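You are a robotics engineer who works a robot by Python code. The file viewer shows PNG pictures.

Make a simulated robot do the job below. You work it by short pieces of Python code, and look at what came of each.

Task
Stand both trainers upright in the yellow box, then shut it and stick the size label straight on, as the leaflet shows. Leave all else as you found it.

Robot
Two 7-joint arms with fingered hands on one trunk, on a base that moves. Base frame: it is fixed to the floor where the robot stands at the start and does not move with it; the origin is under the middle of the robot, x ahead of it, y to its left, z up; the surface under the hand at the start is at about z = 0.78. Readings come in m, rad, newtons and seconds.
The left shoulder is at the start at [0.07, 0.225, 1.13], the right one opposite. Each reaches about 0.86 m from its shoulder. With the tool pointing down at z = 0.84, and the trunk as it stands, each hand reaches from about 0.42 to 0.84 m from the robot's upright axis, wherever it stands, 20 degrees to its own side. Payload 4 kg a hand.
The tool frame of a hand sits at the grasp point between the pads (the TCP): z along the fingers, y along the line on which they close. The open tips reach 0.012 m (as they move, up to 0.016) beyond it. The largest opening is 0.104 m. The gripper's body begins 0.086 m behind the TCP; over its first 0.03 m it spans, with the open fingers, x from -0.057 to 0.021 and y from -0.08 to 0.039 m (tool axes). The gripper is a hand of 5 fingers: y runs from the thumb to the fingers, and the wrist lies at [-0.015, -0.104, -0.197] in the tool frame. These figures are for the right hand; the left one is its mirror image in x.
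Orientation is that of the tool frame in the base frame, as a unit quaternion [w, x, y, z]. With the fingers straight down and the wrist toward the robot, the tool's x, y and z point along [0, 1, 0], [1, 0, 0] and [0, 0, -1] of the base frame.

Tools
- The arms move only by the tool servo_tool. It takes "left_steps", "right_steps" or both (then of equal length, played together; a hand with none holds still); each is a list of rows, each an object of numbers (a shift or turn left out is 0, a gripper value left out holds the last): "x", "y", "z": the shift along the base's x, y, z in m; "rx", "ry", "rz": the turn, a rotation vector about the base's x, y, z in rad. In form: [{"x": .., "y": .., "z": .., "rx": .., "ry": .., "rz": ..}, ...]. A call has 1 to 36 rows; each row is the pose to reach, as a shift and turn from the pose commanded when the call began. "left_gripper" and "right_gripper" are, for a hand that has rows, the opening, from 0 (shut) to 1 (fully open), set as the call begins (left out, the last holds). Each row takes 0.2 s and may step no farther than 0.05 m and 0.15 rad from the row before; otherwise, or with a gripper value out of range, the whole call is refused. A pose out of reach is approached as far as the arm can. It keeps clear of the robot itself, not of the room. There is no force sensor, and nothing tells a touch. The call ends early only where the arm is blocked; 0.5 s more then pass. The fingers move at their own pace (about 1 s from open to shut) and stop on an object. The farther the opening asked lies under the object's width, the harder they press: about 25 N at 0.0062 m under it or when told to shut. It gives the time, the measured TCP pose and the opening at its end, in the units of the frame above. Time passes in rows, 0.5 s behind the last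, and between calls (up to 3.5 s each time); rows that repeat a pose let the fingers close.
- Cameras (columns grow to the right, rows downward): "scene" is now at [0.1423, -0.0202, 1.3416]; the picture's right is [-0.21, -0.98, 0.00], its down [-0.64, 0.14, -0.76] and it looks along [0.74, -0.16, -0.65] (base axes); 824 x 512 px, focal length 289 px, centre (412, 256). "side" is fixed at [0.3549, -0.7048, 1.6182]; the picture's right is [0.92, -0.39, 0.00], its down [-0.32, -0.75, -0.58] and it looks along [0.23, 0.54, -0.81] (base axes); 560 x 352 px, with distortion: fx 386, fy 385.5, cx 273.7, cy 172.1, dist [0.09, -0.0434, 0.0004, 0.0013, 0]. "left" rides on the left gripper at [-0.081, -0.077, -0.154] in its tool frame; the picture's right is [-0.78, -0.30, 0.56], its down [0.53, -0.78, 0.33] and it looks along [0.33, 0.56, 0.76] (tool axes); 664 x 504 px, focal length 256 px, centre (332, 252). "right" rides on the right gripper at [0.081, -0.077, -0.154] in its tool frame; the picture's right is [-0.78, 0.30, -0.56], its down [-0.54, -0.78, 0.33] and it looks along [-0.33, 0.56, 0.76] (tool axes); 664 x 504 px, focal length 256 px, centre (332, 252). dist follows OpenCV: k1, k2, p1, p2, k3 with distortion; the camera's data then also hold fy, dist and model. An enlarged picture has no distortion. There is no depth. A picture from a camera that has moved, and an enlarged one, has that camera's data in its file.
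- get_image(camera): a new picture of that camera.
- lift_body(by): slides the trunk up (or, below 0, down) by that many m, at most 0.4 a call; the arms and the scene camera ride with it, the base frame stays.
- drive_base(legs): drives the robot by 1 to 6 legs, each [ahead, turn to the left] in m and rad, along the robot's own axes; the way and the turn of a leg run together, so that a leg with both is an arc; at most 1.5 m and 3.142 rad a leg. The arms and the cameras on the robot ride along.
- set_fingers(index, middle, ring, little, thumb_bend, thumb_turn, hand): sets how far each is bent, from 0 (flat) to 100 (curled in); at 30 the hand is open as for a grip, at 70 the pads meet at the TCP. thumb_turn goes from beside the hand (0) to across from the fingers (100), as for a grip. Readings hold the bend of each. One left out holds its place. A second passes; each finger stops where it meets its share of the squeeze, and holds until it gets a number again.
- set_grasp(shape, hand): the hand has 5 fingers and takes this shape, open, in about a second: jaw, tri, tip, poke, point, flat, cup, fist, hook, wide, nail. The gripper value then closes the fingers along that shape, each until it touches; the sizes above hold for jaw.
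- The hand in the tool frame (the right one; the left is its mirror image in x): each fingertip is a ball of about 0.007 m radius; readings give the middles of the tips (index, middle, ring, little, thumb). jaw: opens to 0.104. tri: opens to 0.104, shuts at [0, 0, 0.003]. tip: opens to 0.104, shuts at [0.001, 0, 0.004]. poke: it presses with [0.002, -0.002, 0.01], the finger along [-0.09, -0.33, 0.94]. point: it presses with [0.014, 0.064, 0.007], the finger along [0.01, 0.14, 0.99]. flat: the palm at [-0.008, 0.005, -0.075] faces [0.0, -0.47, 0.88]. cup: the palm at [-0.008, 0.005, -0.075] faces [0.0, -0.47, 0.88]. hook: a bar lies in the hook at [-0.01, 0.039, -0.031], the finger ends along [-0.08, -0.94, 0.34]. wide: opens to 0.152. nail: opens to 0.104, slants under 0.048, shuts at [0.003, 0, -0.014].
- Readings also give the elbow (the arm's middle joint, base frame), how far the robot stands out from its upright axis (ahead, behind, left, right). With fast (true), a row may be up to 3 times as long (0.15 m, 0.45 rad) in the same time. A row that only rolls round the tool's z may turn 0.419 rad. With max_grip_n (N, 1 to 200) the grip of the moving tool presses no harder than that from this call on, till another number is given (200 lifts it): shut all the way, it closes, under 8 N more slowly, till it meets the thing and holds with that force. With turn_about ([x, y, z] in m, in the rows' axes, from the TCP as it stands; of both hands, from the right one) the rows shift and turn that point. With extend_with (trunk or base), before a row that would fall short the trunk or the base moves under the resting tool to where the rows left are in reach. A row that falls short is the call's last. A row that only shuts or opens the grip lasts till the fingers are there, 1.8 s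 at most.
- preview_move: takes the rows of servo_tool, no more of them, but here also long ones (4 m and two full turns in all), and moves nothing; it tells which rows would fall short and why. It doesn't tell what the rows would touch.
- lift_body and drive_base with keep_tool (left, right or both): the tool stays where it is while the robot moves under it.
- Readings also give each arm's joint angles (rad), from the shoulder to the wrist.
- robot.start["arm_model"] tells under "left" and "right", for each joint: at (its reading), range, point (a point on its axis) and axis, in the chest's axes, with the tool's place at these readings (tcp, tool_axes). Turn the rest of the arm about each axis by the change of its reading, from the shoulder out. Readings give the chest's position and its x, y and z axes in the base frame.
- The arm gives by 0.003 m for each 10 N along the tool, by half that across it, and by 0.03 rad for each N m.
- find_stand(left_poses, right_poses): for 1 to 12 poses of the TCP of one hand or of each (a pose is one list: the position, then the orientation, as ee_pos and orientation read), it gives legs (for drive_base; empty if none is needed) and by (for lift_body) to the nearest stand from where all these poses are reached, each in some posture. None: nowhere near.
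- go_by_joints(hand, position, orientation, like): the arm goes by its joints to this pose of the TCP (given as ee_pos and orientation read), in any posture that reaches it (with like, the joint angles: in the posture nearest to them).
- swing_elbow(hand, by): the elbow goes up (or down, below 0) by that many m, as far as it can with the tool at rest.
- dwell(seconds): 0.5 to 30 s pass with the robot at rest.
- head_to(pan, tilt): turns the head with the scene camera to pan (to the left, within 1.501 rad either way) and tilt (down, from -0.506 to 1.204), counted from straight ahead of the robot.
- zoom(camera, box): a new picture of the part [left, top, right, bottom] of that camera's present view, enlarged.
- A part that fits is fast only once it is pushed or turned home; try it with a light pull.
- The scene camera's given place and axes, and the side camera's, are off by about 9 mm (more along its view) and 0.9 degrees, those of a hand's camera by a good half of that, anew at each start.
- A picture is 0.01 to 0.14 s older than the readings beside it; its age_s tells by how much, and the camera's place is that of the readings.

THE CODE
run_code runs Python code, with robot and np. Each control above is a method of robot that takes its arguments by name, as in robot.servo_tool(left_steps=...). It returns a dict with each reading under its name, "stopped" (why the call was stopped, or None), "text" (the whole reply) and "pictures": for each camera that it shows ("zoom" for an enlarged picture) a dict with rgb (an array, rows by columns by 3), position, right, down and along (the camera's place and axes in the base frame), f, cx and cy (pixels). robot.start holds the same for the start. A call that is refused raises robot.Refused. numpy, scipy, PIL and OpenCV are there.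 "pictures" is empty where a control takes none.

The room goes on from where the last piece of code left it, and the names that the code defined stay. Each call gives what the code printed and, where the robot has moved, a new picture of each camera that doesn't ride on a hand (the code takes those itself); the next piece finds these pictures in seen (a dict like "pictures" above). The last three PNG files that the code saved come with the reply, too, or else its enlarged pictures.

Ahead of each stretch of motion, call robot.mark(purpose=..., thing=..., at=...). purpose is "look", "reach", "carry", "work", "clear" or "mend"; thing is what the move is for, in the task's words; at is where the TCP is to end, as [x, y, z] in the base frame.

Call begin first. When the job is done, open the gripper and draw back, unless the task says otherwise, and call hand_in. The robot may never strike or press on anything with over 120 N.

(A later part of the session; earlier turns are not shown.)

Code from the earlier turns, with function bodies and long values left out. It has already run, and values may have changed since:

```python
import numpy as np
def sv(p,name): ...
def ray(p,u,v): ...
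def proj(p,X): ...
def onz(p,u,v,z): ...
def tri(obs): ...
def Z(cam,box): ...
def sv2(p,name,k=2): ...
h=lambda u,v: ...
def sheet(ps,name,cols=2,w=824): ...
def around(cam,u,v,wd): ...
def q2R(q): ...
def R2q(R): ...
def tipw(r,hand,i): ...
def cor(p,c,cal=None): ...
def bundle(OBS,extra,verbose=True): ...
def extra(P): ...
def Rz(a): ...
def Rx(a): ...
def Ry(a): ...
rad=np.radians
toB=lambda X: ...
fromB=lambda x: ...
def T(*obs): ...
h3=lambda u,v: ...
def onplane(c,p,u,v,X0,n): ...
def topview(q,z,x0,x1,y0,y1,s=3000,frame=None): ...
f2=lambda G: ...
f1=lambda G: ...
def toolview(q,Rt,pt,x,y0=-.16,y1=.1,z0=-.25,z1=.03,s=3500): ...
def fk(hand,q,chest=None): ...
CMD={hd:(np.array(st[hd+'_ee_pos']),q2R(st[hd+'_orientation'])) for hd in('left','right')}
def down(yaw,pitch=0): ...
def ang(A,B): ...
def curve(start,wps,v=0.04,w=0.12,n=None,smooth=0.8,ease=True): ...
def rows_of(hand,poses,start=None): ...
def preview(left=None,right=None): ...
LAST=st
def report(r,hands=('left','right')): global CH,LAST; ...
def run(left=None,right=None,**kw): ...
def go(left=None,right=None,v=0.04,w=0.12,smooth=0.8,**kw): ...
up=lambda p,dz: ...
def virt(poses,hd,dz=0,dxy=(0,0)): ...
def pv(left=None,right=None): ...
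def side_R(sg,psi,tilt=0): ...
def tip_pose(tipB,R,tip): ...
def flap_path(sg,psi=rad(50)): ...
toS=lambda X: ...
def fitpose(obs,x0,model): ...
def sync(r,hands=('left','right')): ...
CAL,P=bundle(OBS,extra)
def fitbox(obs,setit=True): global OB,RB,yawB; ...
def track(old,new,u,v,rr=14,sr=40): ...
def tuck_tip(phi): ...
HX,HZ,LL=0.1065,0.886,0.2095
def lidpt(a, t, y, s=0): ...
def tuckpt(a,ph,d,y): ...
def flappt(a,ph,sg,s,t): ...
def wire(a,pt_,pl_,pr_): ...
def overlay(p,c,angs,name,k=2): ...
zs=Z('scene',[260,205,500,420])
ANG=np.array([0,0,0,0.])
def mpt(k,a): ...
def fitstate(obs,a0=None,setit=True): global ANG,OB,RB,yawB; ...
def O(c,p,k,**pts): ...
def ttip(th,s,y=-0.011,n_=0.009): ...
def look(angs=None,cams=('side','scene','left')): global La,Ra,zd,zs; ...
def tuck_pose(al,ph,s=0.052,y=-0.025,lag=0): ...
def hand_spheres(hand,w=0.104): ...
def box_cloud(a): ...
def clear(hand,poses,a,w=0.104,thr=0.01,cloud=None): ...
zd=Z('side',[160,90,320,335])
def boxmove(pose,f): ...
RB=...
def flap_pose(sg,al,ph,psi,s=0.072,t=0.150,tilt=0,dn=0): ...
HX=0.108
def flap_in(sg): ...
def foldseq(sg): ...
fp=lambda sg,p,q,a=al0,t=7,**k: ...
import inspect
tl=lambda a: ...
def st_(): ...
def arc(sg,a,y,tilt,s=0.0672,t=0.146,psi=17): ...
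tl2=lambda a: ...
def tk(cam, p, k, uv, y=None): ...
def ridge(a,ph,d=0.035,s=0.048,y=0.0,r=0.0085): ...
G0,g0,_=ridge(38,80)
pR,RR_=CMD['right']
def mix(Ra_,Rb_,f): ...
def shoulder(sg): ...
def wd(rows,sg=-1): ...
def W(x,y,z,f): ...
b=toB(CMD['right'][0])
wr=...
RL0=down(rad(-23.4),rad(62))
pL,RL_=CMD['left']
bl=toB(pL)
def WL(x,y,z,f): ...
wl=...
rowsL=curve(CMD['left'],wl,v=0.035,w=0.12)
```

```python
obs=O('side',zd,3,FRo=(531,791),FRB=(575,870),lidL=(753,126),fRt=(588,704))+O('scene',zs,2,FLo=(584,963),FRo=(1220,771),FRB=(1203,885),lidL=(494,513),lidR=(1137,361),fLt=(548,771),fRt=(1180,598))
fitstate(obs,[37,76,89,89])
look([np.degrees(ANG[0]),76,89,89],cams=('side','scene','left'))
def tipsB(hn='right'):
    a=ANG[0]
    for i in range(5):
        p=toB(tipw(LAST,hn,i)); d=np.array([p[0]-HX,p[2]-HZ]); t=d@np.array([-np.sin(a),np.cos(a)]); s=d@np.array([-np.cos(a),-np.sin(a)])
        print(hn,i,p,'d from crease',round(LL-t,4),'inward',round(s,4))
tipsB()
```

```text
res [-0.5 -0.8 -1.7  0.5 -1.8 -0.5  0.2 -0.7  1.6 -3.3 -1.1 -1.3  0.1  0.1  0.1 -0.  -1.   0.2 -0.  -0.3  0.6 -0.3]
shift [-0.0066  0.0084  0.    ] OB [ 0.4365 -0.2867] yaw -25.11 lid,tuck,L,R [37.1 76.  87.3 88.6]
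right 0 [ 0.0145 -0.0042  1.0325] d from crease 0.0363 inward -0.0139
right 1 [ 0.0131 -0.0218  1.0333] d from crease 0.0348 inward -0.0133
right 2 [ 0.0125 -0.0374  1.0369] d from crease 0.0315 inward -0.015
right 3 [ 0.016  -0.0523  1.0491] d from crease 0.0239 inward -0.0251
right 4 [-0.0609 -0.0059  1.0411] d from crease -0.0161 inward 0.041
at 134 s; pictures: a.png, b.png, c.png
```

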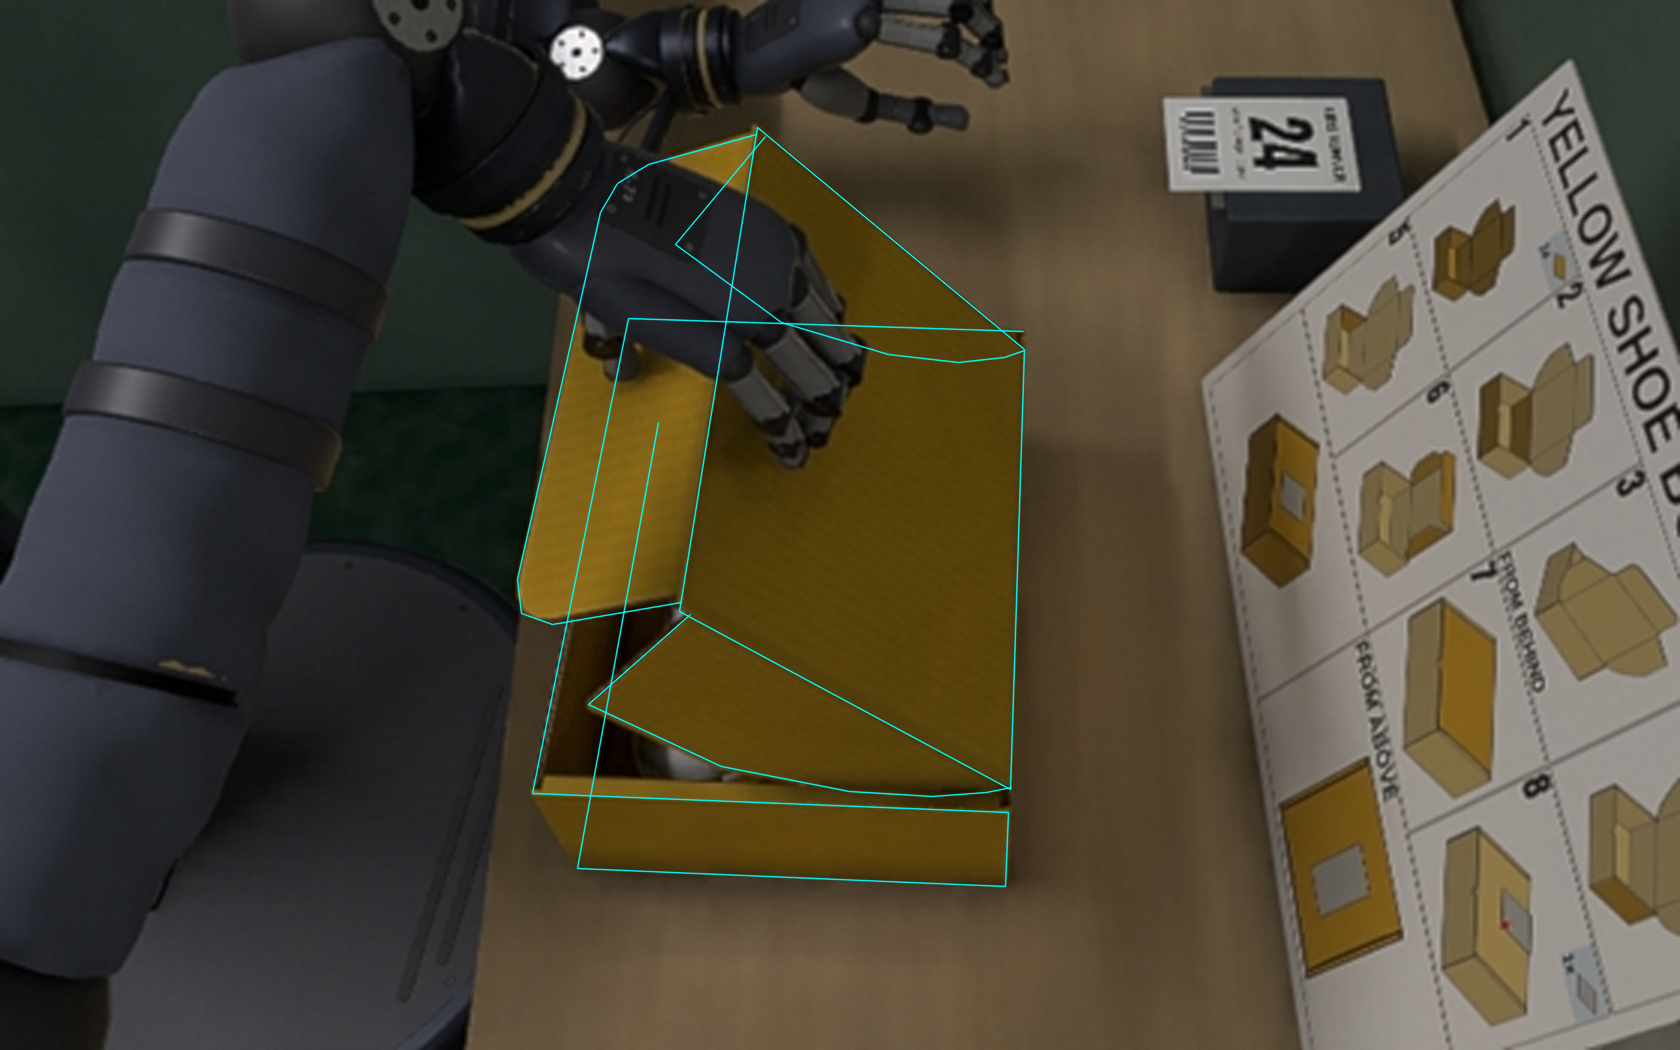

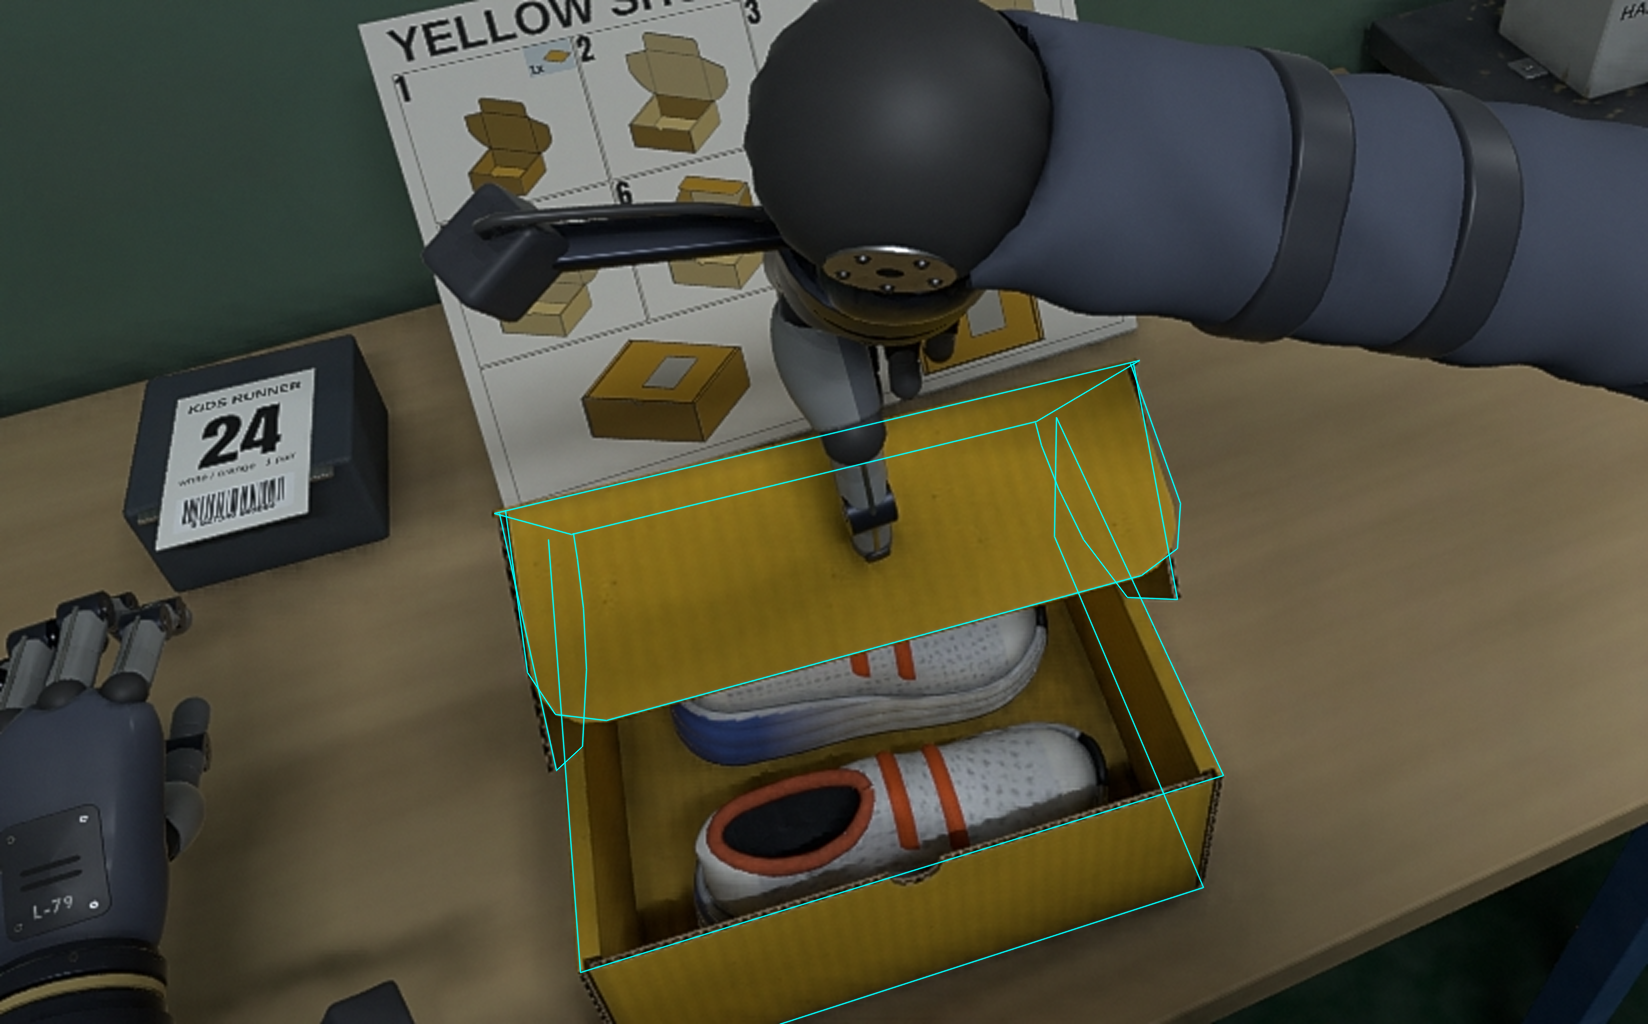

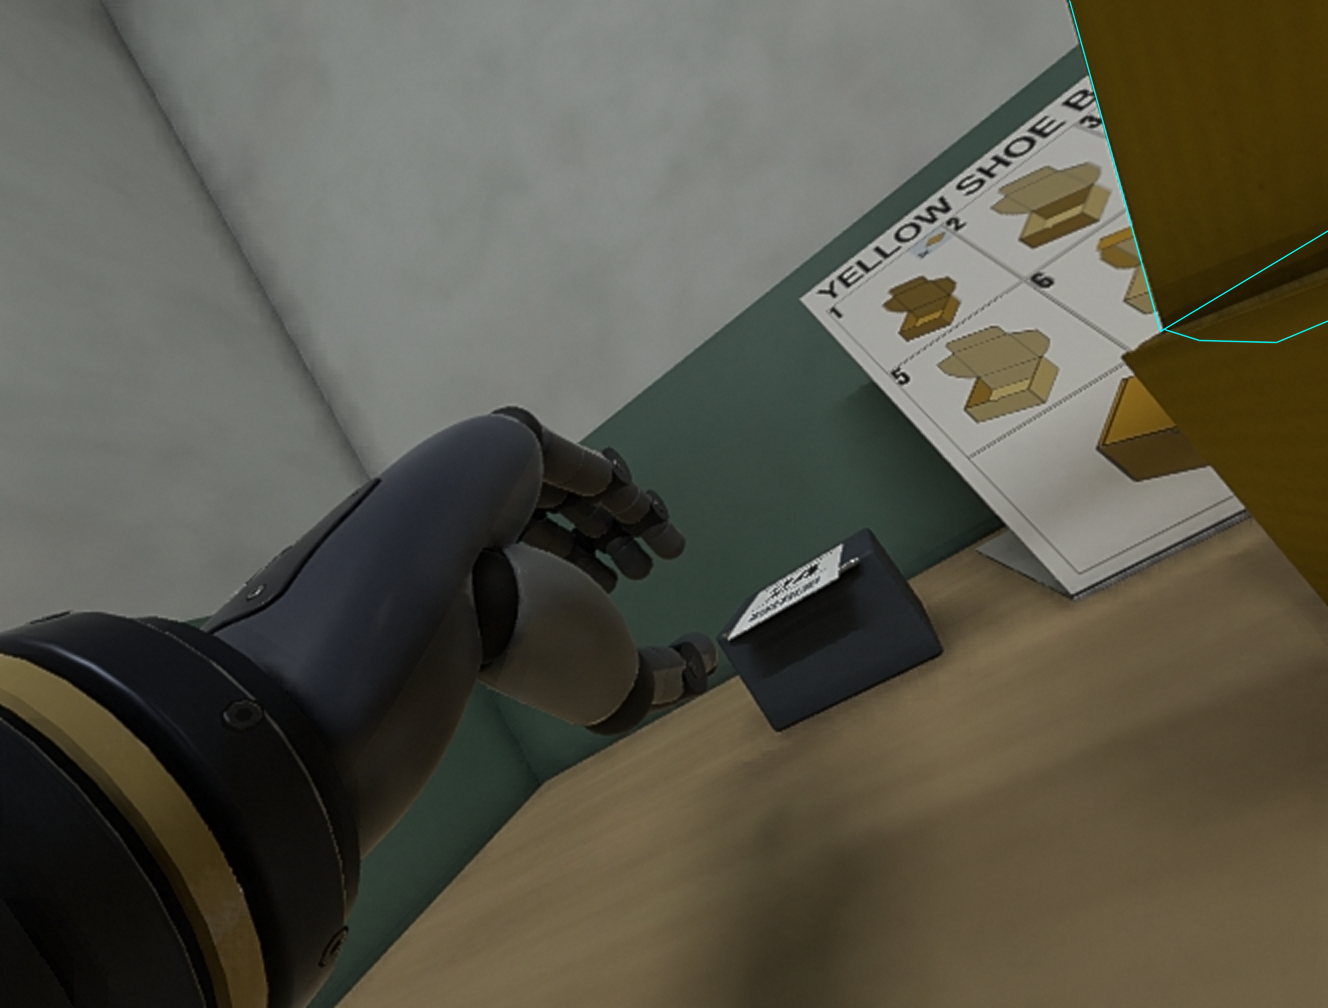

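```python
def ridge(a,ph,d=0.034,s=0.044,y=-0.007,r=0.0085,rt=0.006):
    a=rad(a);ph=rad(ph)
    C=np.array([HX-LL*np.sin(a),HZ+LL*np.cos(a)])
    F=C+d*np.array([np.sin(a),-np.cos(a)])+r*np.array([np.cos(a),np.sin(a)])
    b=a+ph
    Th=C+s*np.array([-np.sin(b),np.cos(b)])+rt*np.array([np.cos(b),np.sin(b)])
    v=F-Th; L=np.linalg.norm(v); p=np.arctan2(v[1],v[0])
    R=RB@down(0,p); m=(F+Th)/2
    zt=np.array([np.sin(p),-np.cos(p)])
    g=(L-0.015)/0.104
    m=m-0.0037*zt
    return (fromB(np.array([m[0],y,m[1]])),R),g,np.degrees(p)
for a,ph in ((37.1,76),(40,82),(43,87),(50,89),(54,97),(60,103),(70,108),(76,108)):
    (p,R),g,pt_=ridge(a,ph); print(a,ph,toB(p),round(g,3),round(pt_,1))
print(toB(CMD['right'][0]))
G=ridge(60,102)
robot.mark(purpose='work',thing='lid and front flap of the yellow box',at=[float(v) for v in G[0][0]])
r=go(right=[ridge(a,ph)[0] for a,ph in ((40,82),(44,87),(49,88))],v=0.014,w=0.08,right_gripper=round(ridge(49,88)[1],3))
r=go(right=[ridge(a,ph)[0] for a,ph in ((51,95),(55,101),(60,102))],v=0.014,w=0.08,right_gripper=round(G[1],3))
tipsB()
look([60,102,89,89],cams=('side','scene','right'))
```

```text
37.1 76 [-0.0256 -0.007   1.0399] 0.537 -8.3
40 82 [-0.0326 -0.007   1.0308] 0.518 -2.0
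43 87 [-0.0392 -0.007   1.0215] 0.501 3.9
50 89 [-0.0542 -0.007   1.002 ] 0.494 12.1
54 97 [-0.0598 -0.007   0.9883] 0.464 20.8
60 103 [-0.0678 -0.007   0.969 ] 0.439 30.4
70 108 [-0.0777 -0.007   0.9366] 0.417 43.4
76 108 [-0.082  -0.007   0.9169] 0.417 49.4
[-0.0232 -0.0071  1.0397]
t 135.6 stopped None chest [0.002, 0.0009, 1.23]
right [ 0.3848 -0.2715  1.0069] box [-0.0533 -0.0082  1.0069] err mm [-1.3 -0.7  1.8] ang 0.002 w 0.0536 q [1.203, 0.539, -1.386, 2.267, 0.483, -1.717, 1.445] elb [0.116, -0.5003, 1.129]
t 137.3 stopped None chest [-0.0007, 0.0005, 1.2325]
right [ 0.3709 -0.2657  0.9716] box [-0.0683 -0.0088  0.9716] err mm [-1.  -1.6  2.5] ang 0.004 w 0.0419 q [1.063, 0.559, -1.682, 2.347, -0.169, -1.726, 1.593] elb [0.0942, -0.493, 1.0866]
right 0 [-0.042  -0.0034  0.9823] d from crease 0.0421 inward 0.0614
right 1 [-0.0424 -0.0196  0.982 ] d from crease 0.0422 inward 0.062
right 2 [-0.0442 -0.0358  0.9849] d from crease 0.0388 inward 0.0617
right 3 [-0.0519 -0.0507  0.9955] d from crease 0.0257 inward 0.0614
right 4 [-0.0931 -0.0082  0.9537] d from crease 0.0342 inward 0.1195
at 137 s; pictures: scene, side, a.png, b.png, c.png
```

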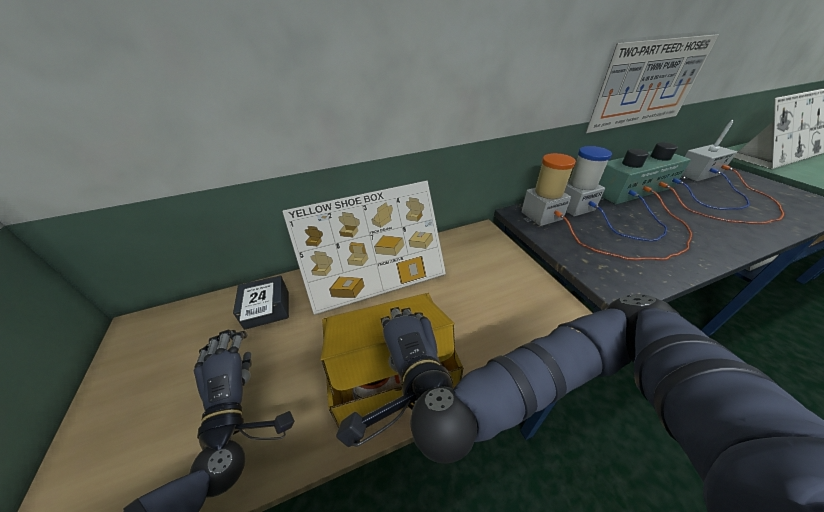

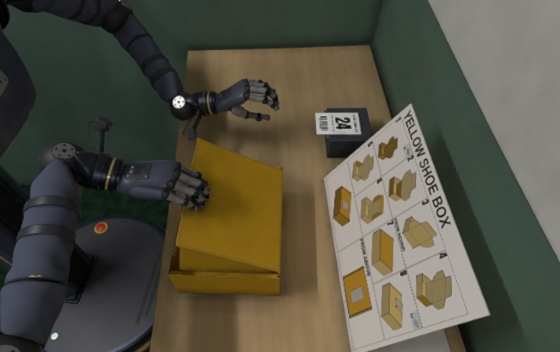

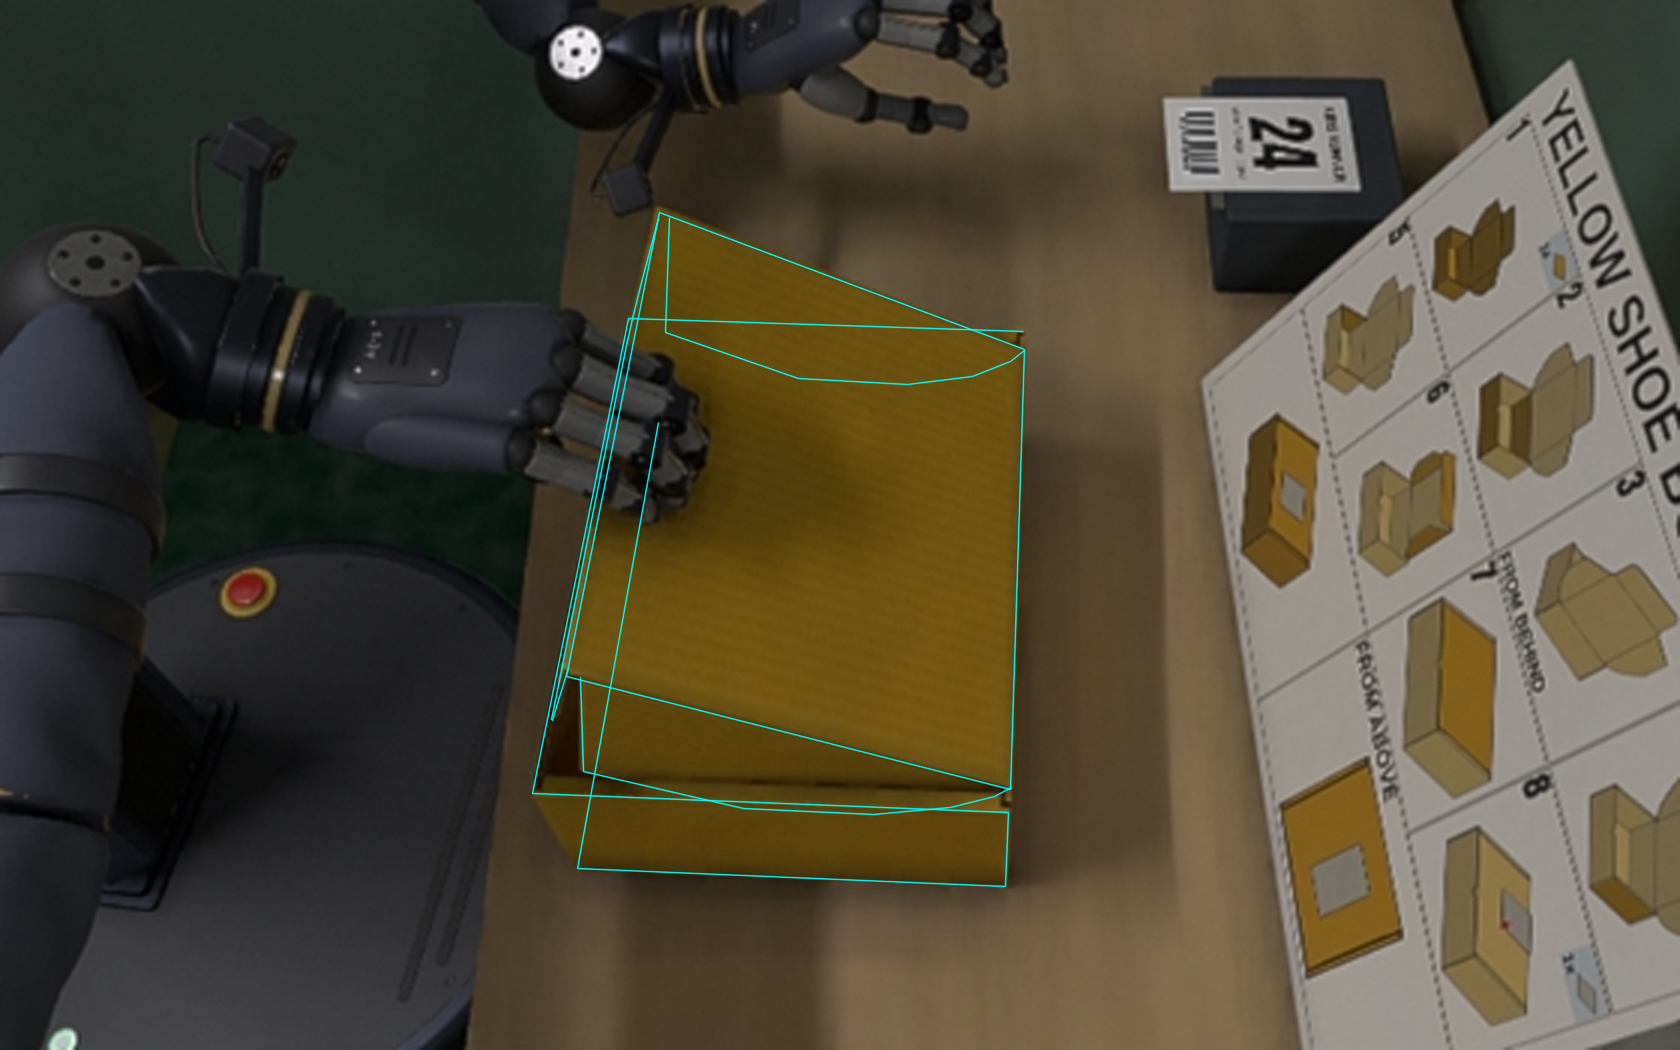

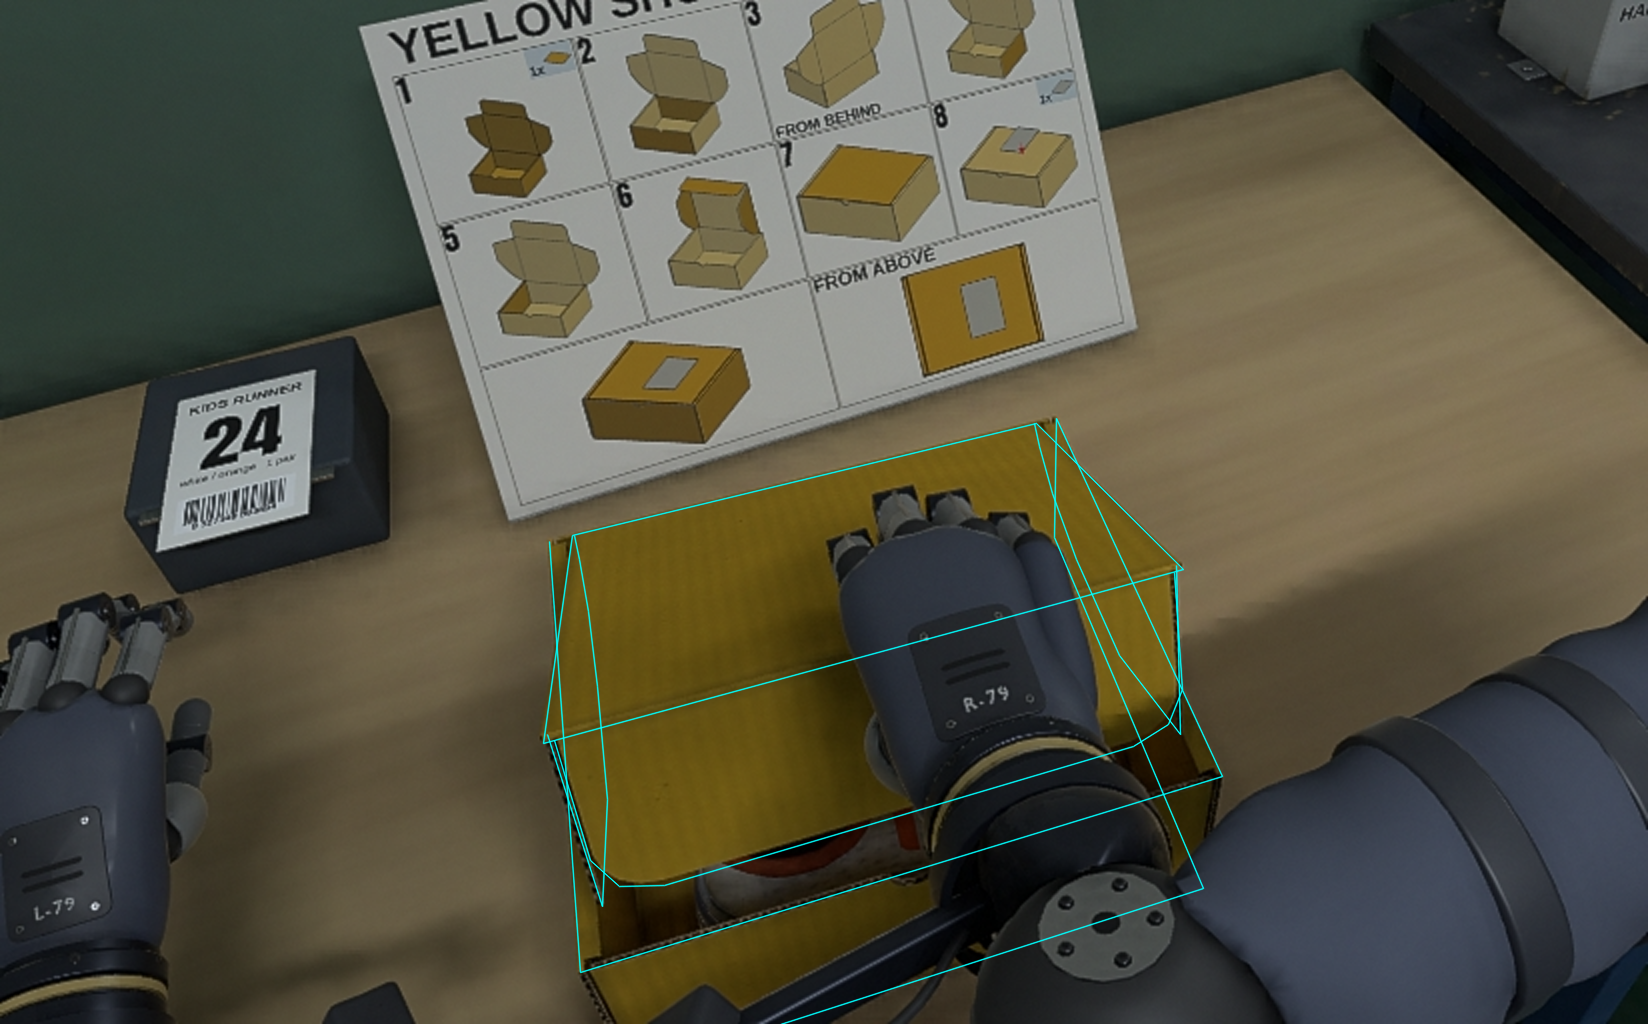

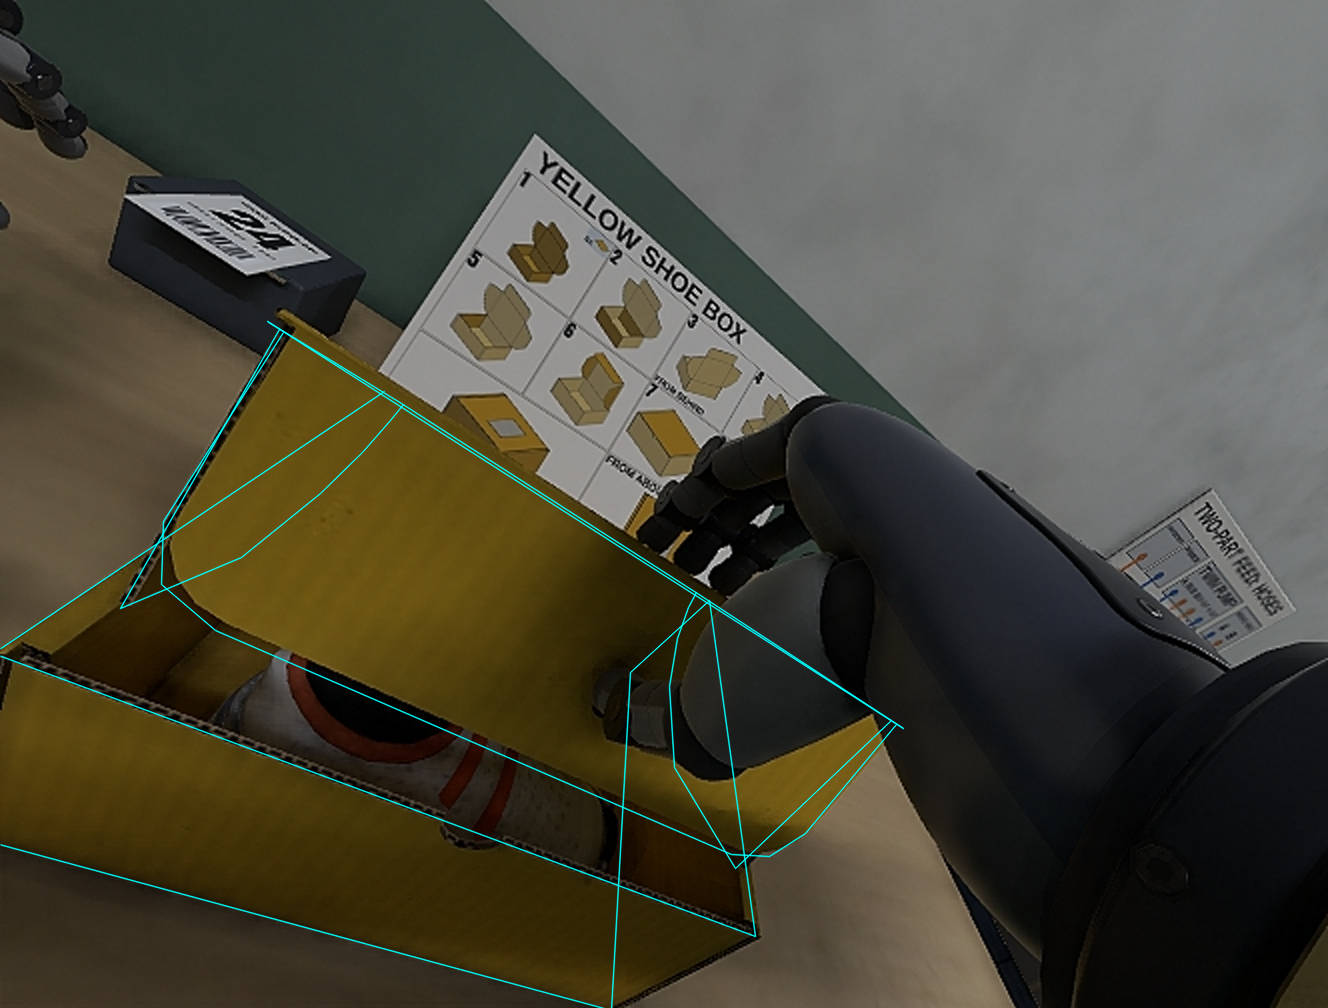

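```python
r=go(right=[ridge(a,ph)[0] for a,ph in ((62,105),(66.5,107))],v=0.012,w=0.07,right_gripper=0.405)
ANG[0]=rad(66)
tipsB()
look([66,107,89,89],cams=('side','right'))
z=Z('side',[160,150,230,290]); sv(z,'c.png')
```

```text
t 138.6 stopped None chest [-0.001, 0.0002, 1.2301]
right [ 0.3646 -0.2615  0.9479] box [-0.0758 -0.0077  0.9479] err mm [-1.4 -0.1 -0.1] ang 0.005 w 0.0424 q [1.0, 0.546, -1.836, 2.299, -0.478, -1.742, 1.674] elb [0.0867, -0.4862, 1.066]
right 0 [-0.0513 -0.0019  0.9627] d from crease 0.0328 inward -0.0053
right 1 [-0.0519 -0.0185  0.9623] d from crease 0.0324 inward -0.0047
right 2 [-0.0542 -0.0347  0.9649] d from crease 0.0293 inward -0.0061
right 3 [-0.0634 -0.0496  0.9741] d from crease 0.0171 inward -0.0108
right 4 [-0.0976 -0.0089  0.9257] d from crease 0.0056 inward 0.0474
at 139 s; pictures: scene, side, a.png, b.png, c.png
```

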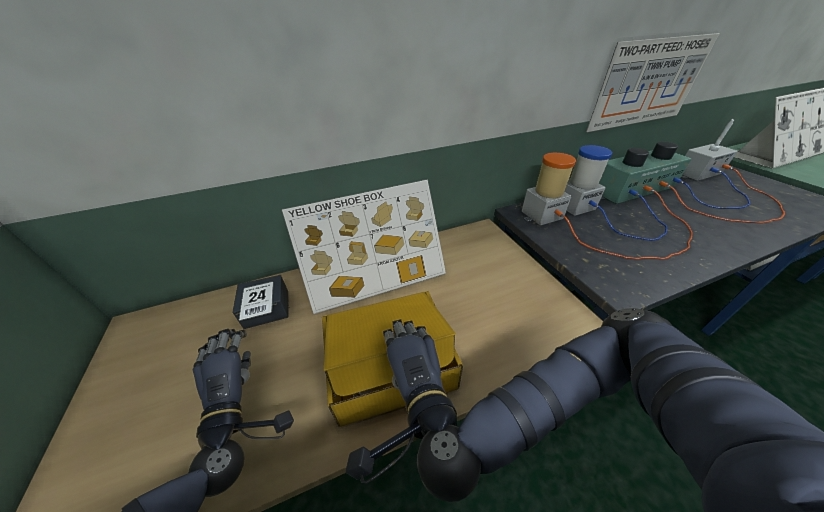

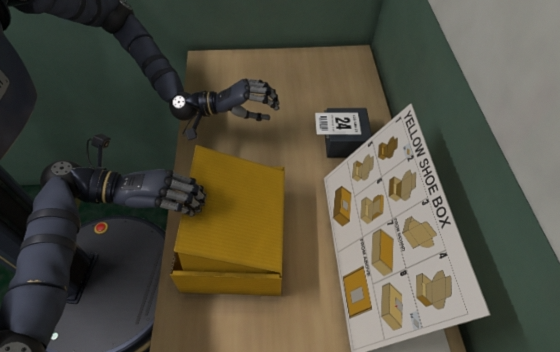

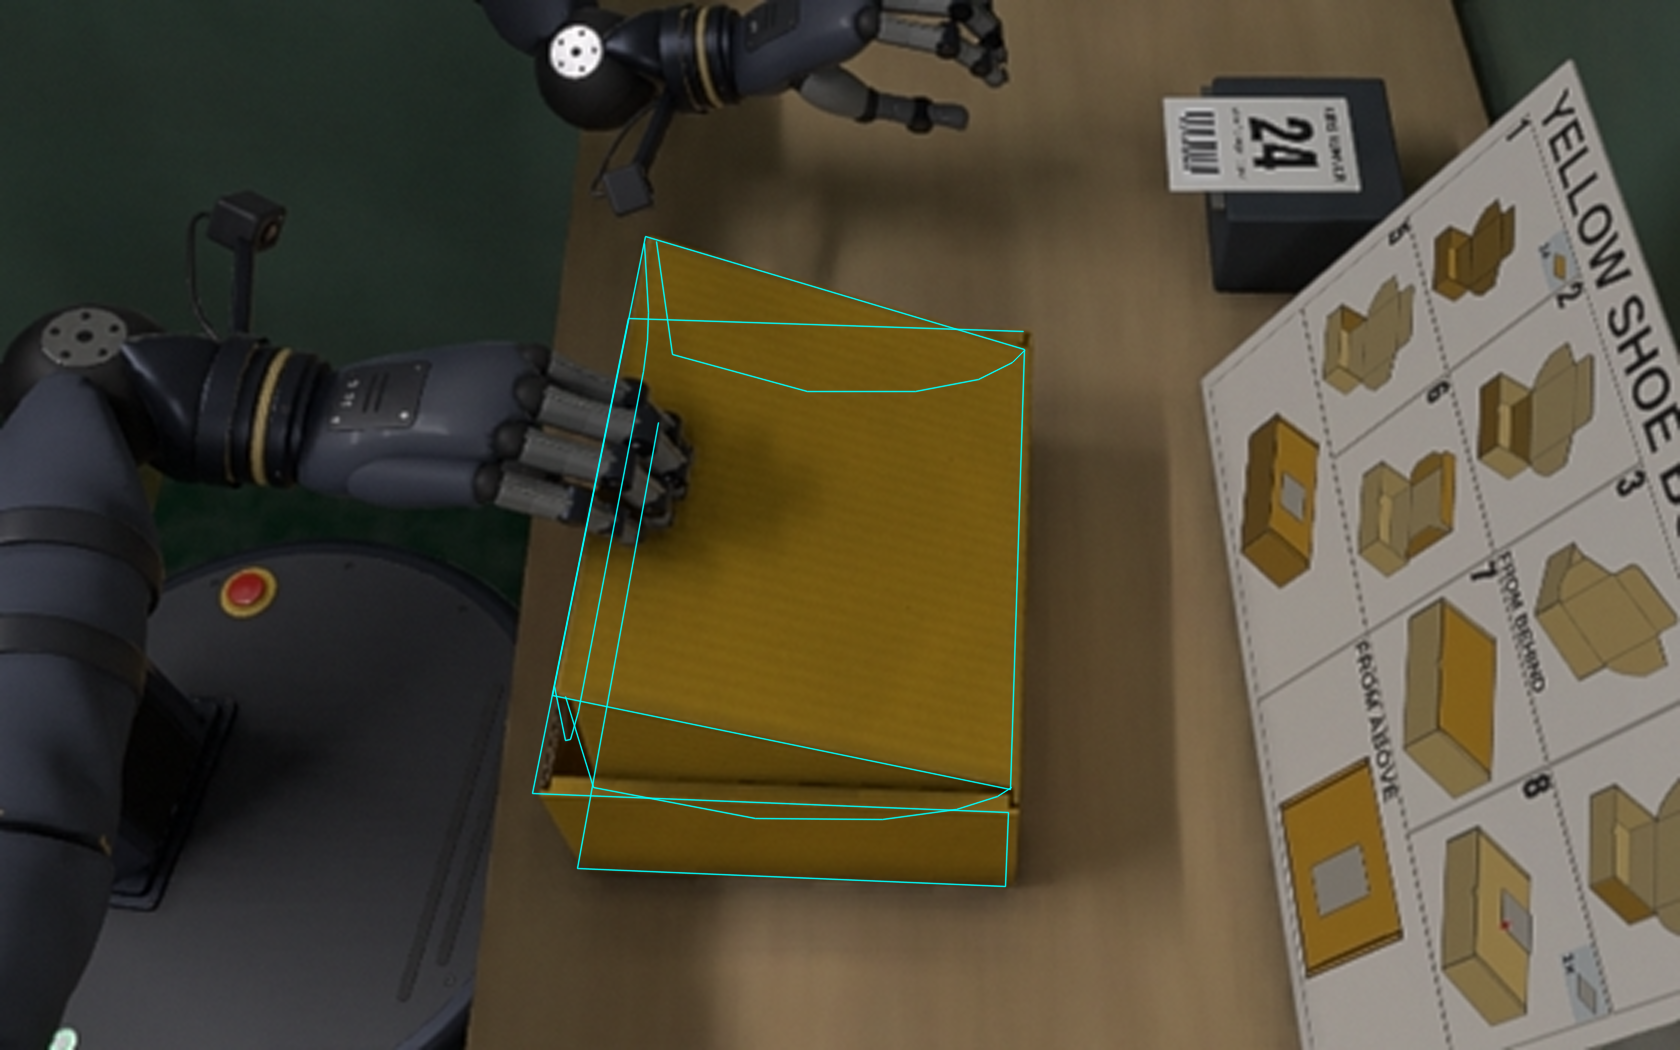

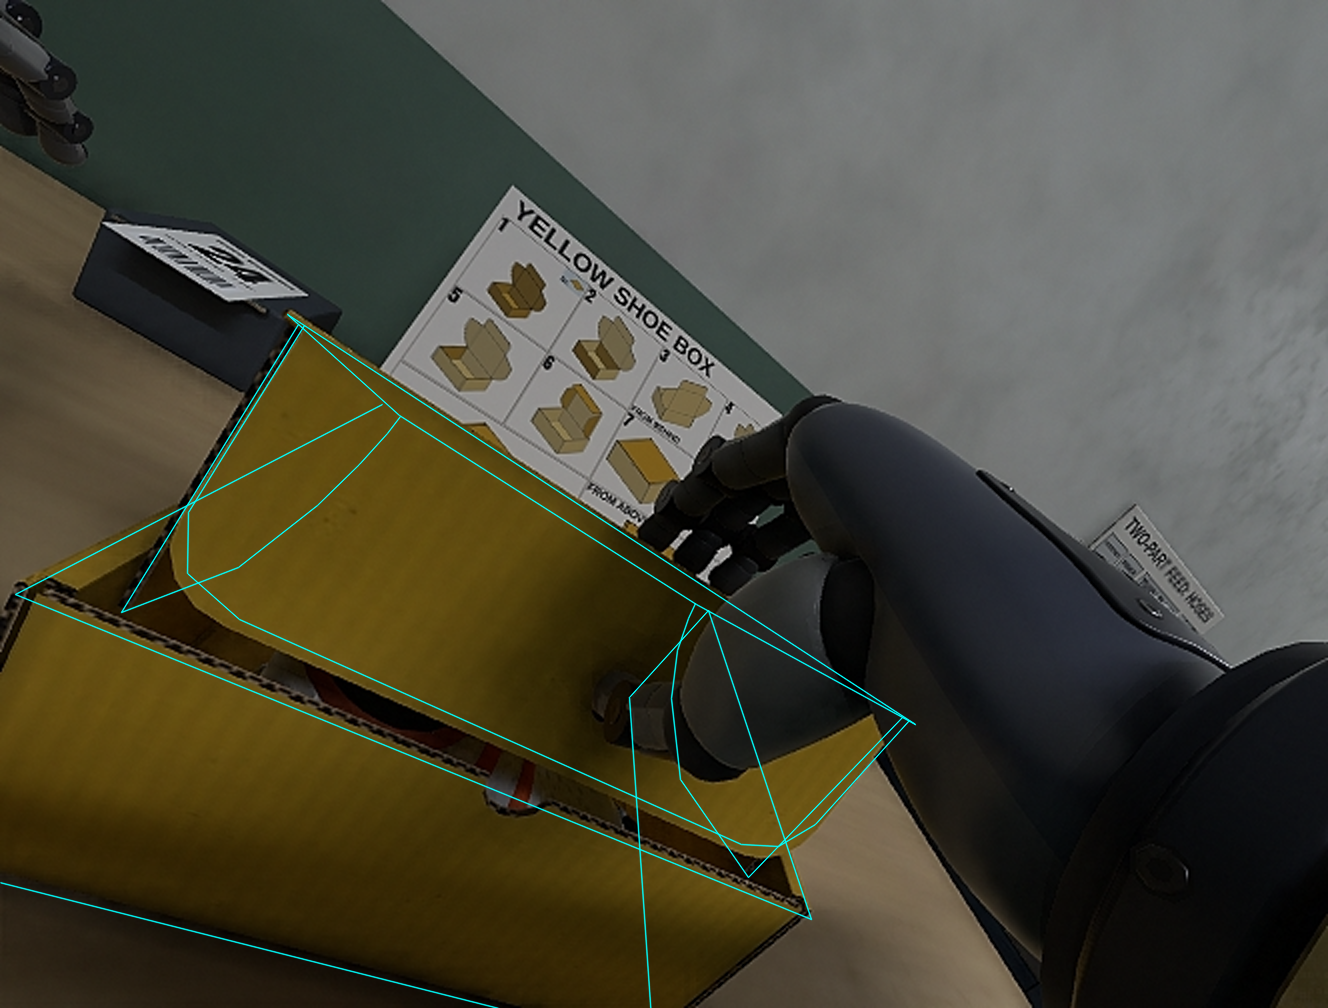

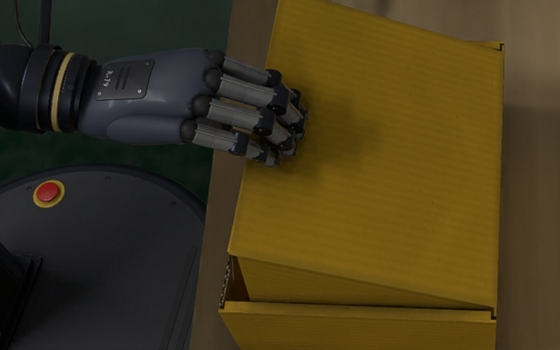

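```python
zA=Z('scene',[310,330,480,436]); zB=Z('right',[0,240,220,400]); zC=Z('side',[165,225,215,275])
print(zA['rgb'].shape,zB['rgb'].shape,zC['rgb'].shape)
sv2(zA,'a.png',2); sv2(zB,'b.png',2); sv2(zC,'c.png',2)
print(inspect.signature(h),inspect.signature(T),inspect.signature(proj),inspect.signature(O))
```

```text
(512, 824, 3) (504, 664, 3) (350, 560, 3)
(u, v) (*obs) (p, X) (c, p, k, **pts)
at 139 s; pictures: a.png, b.png, c.png
```

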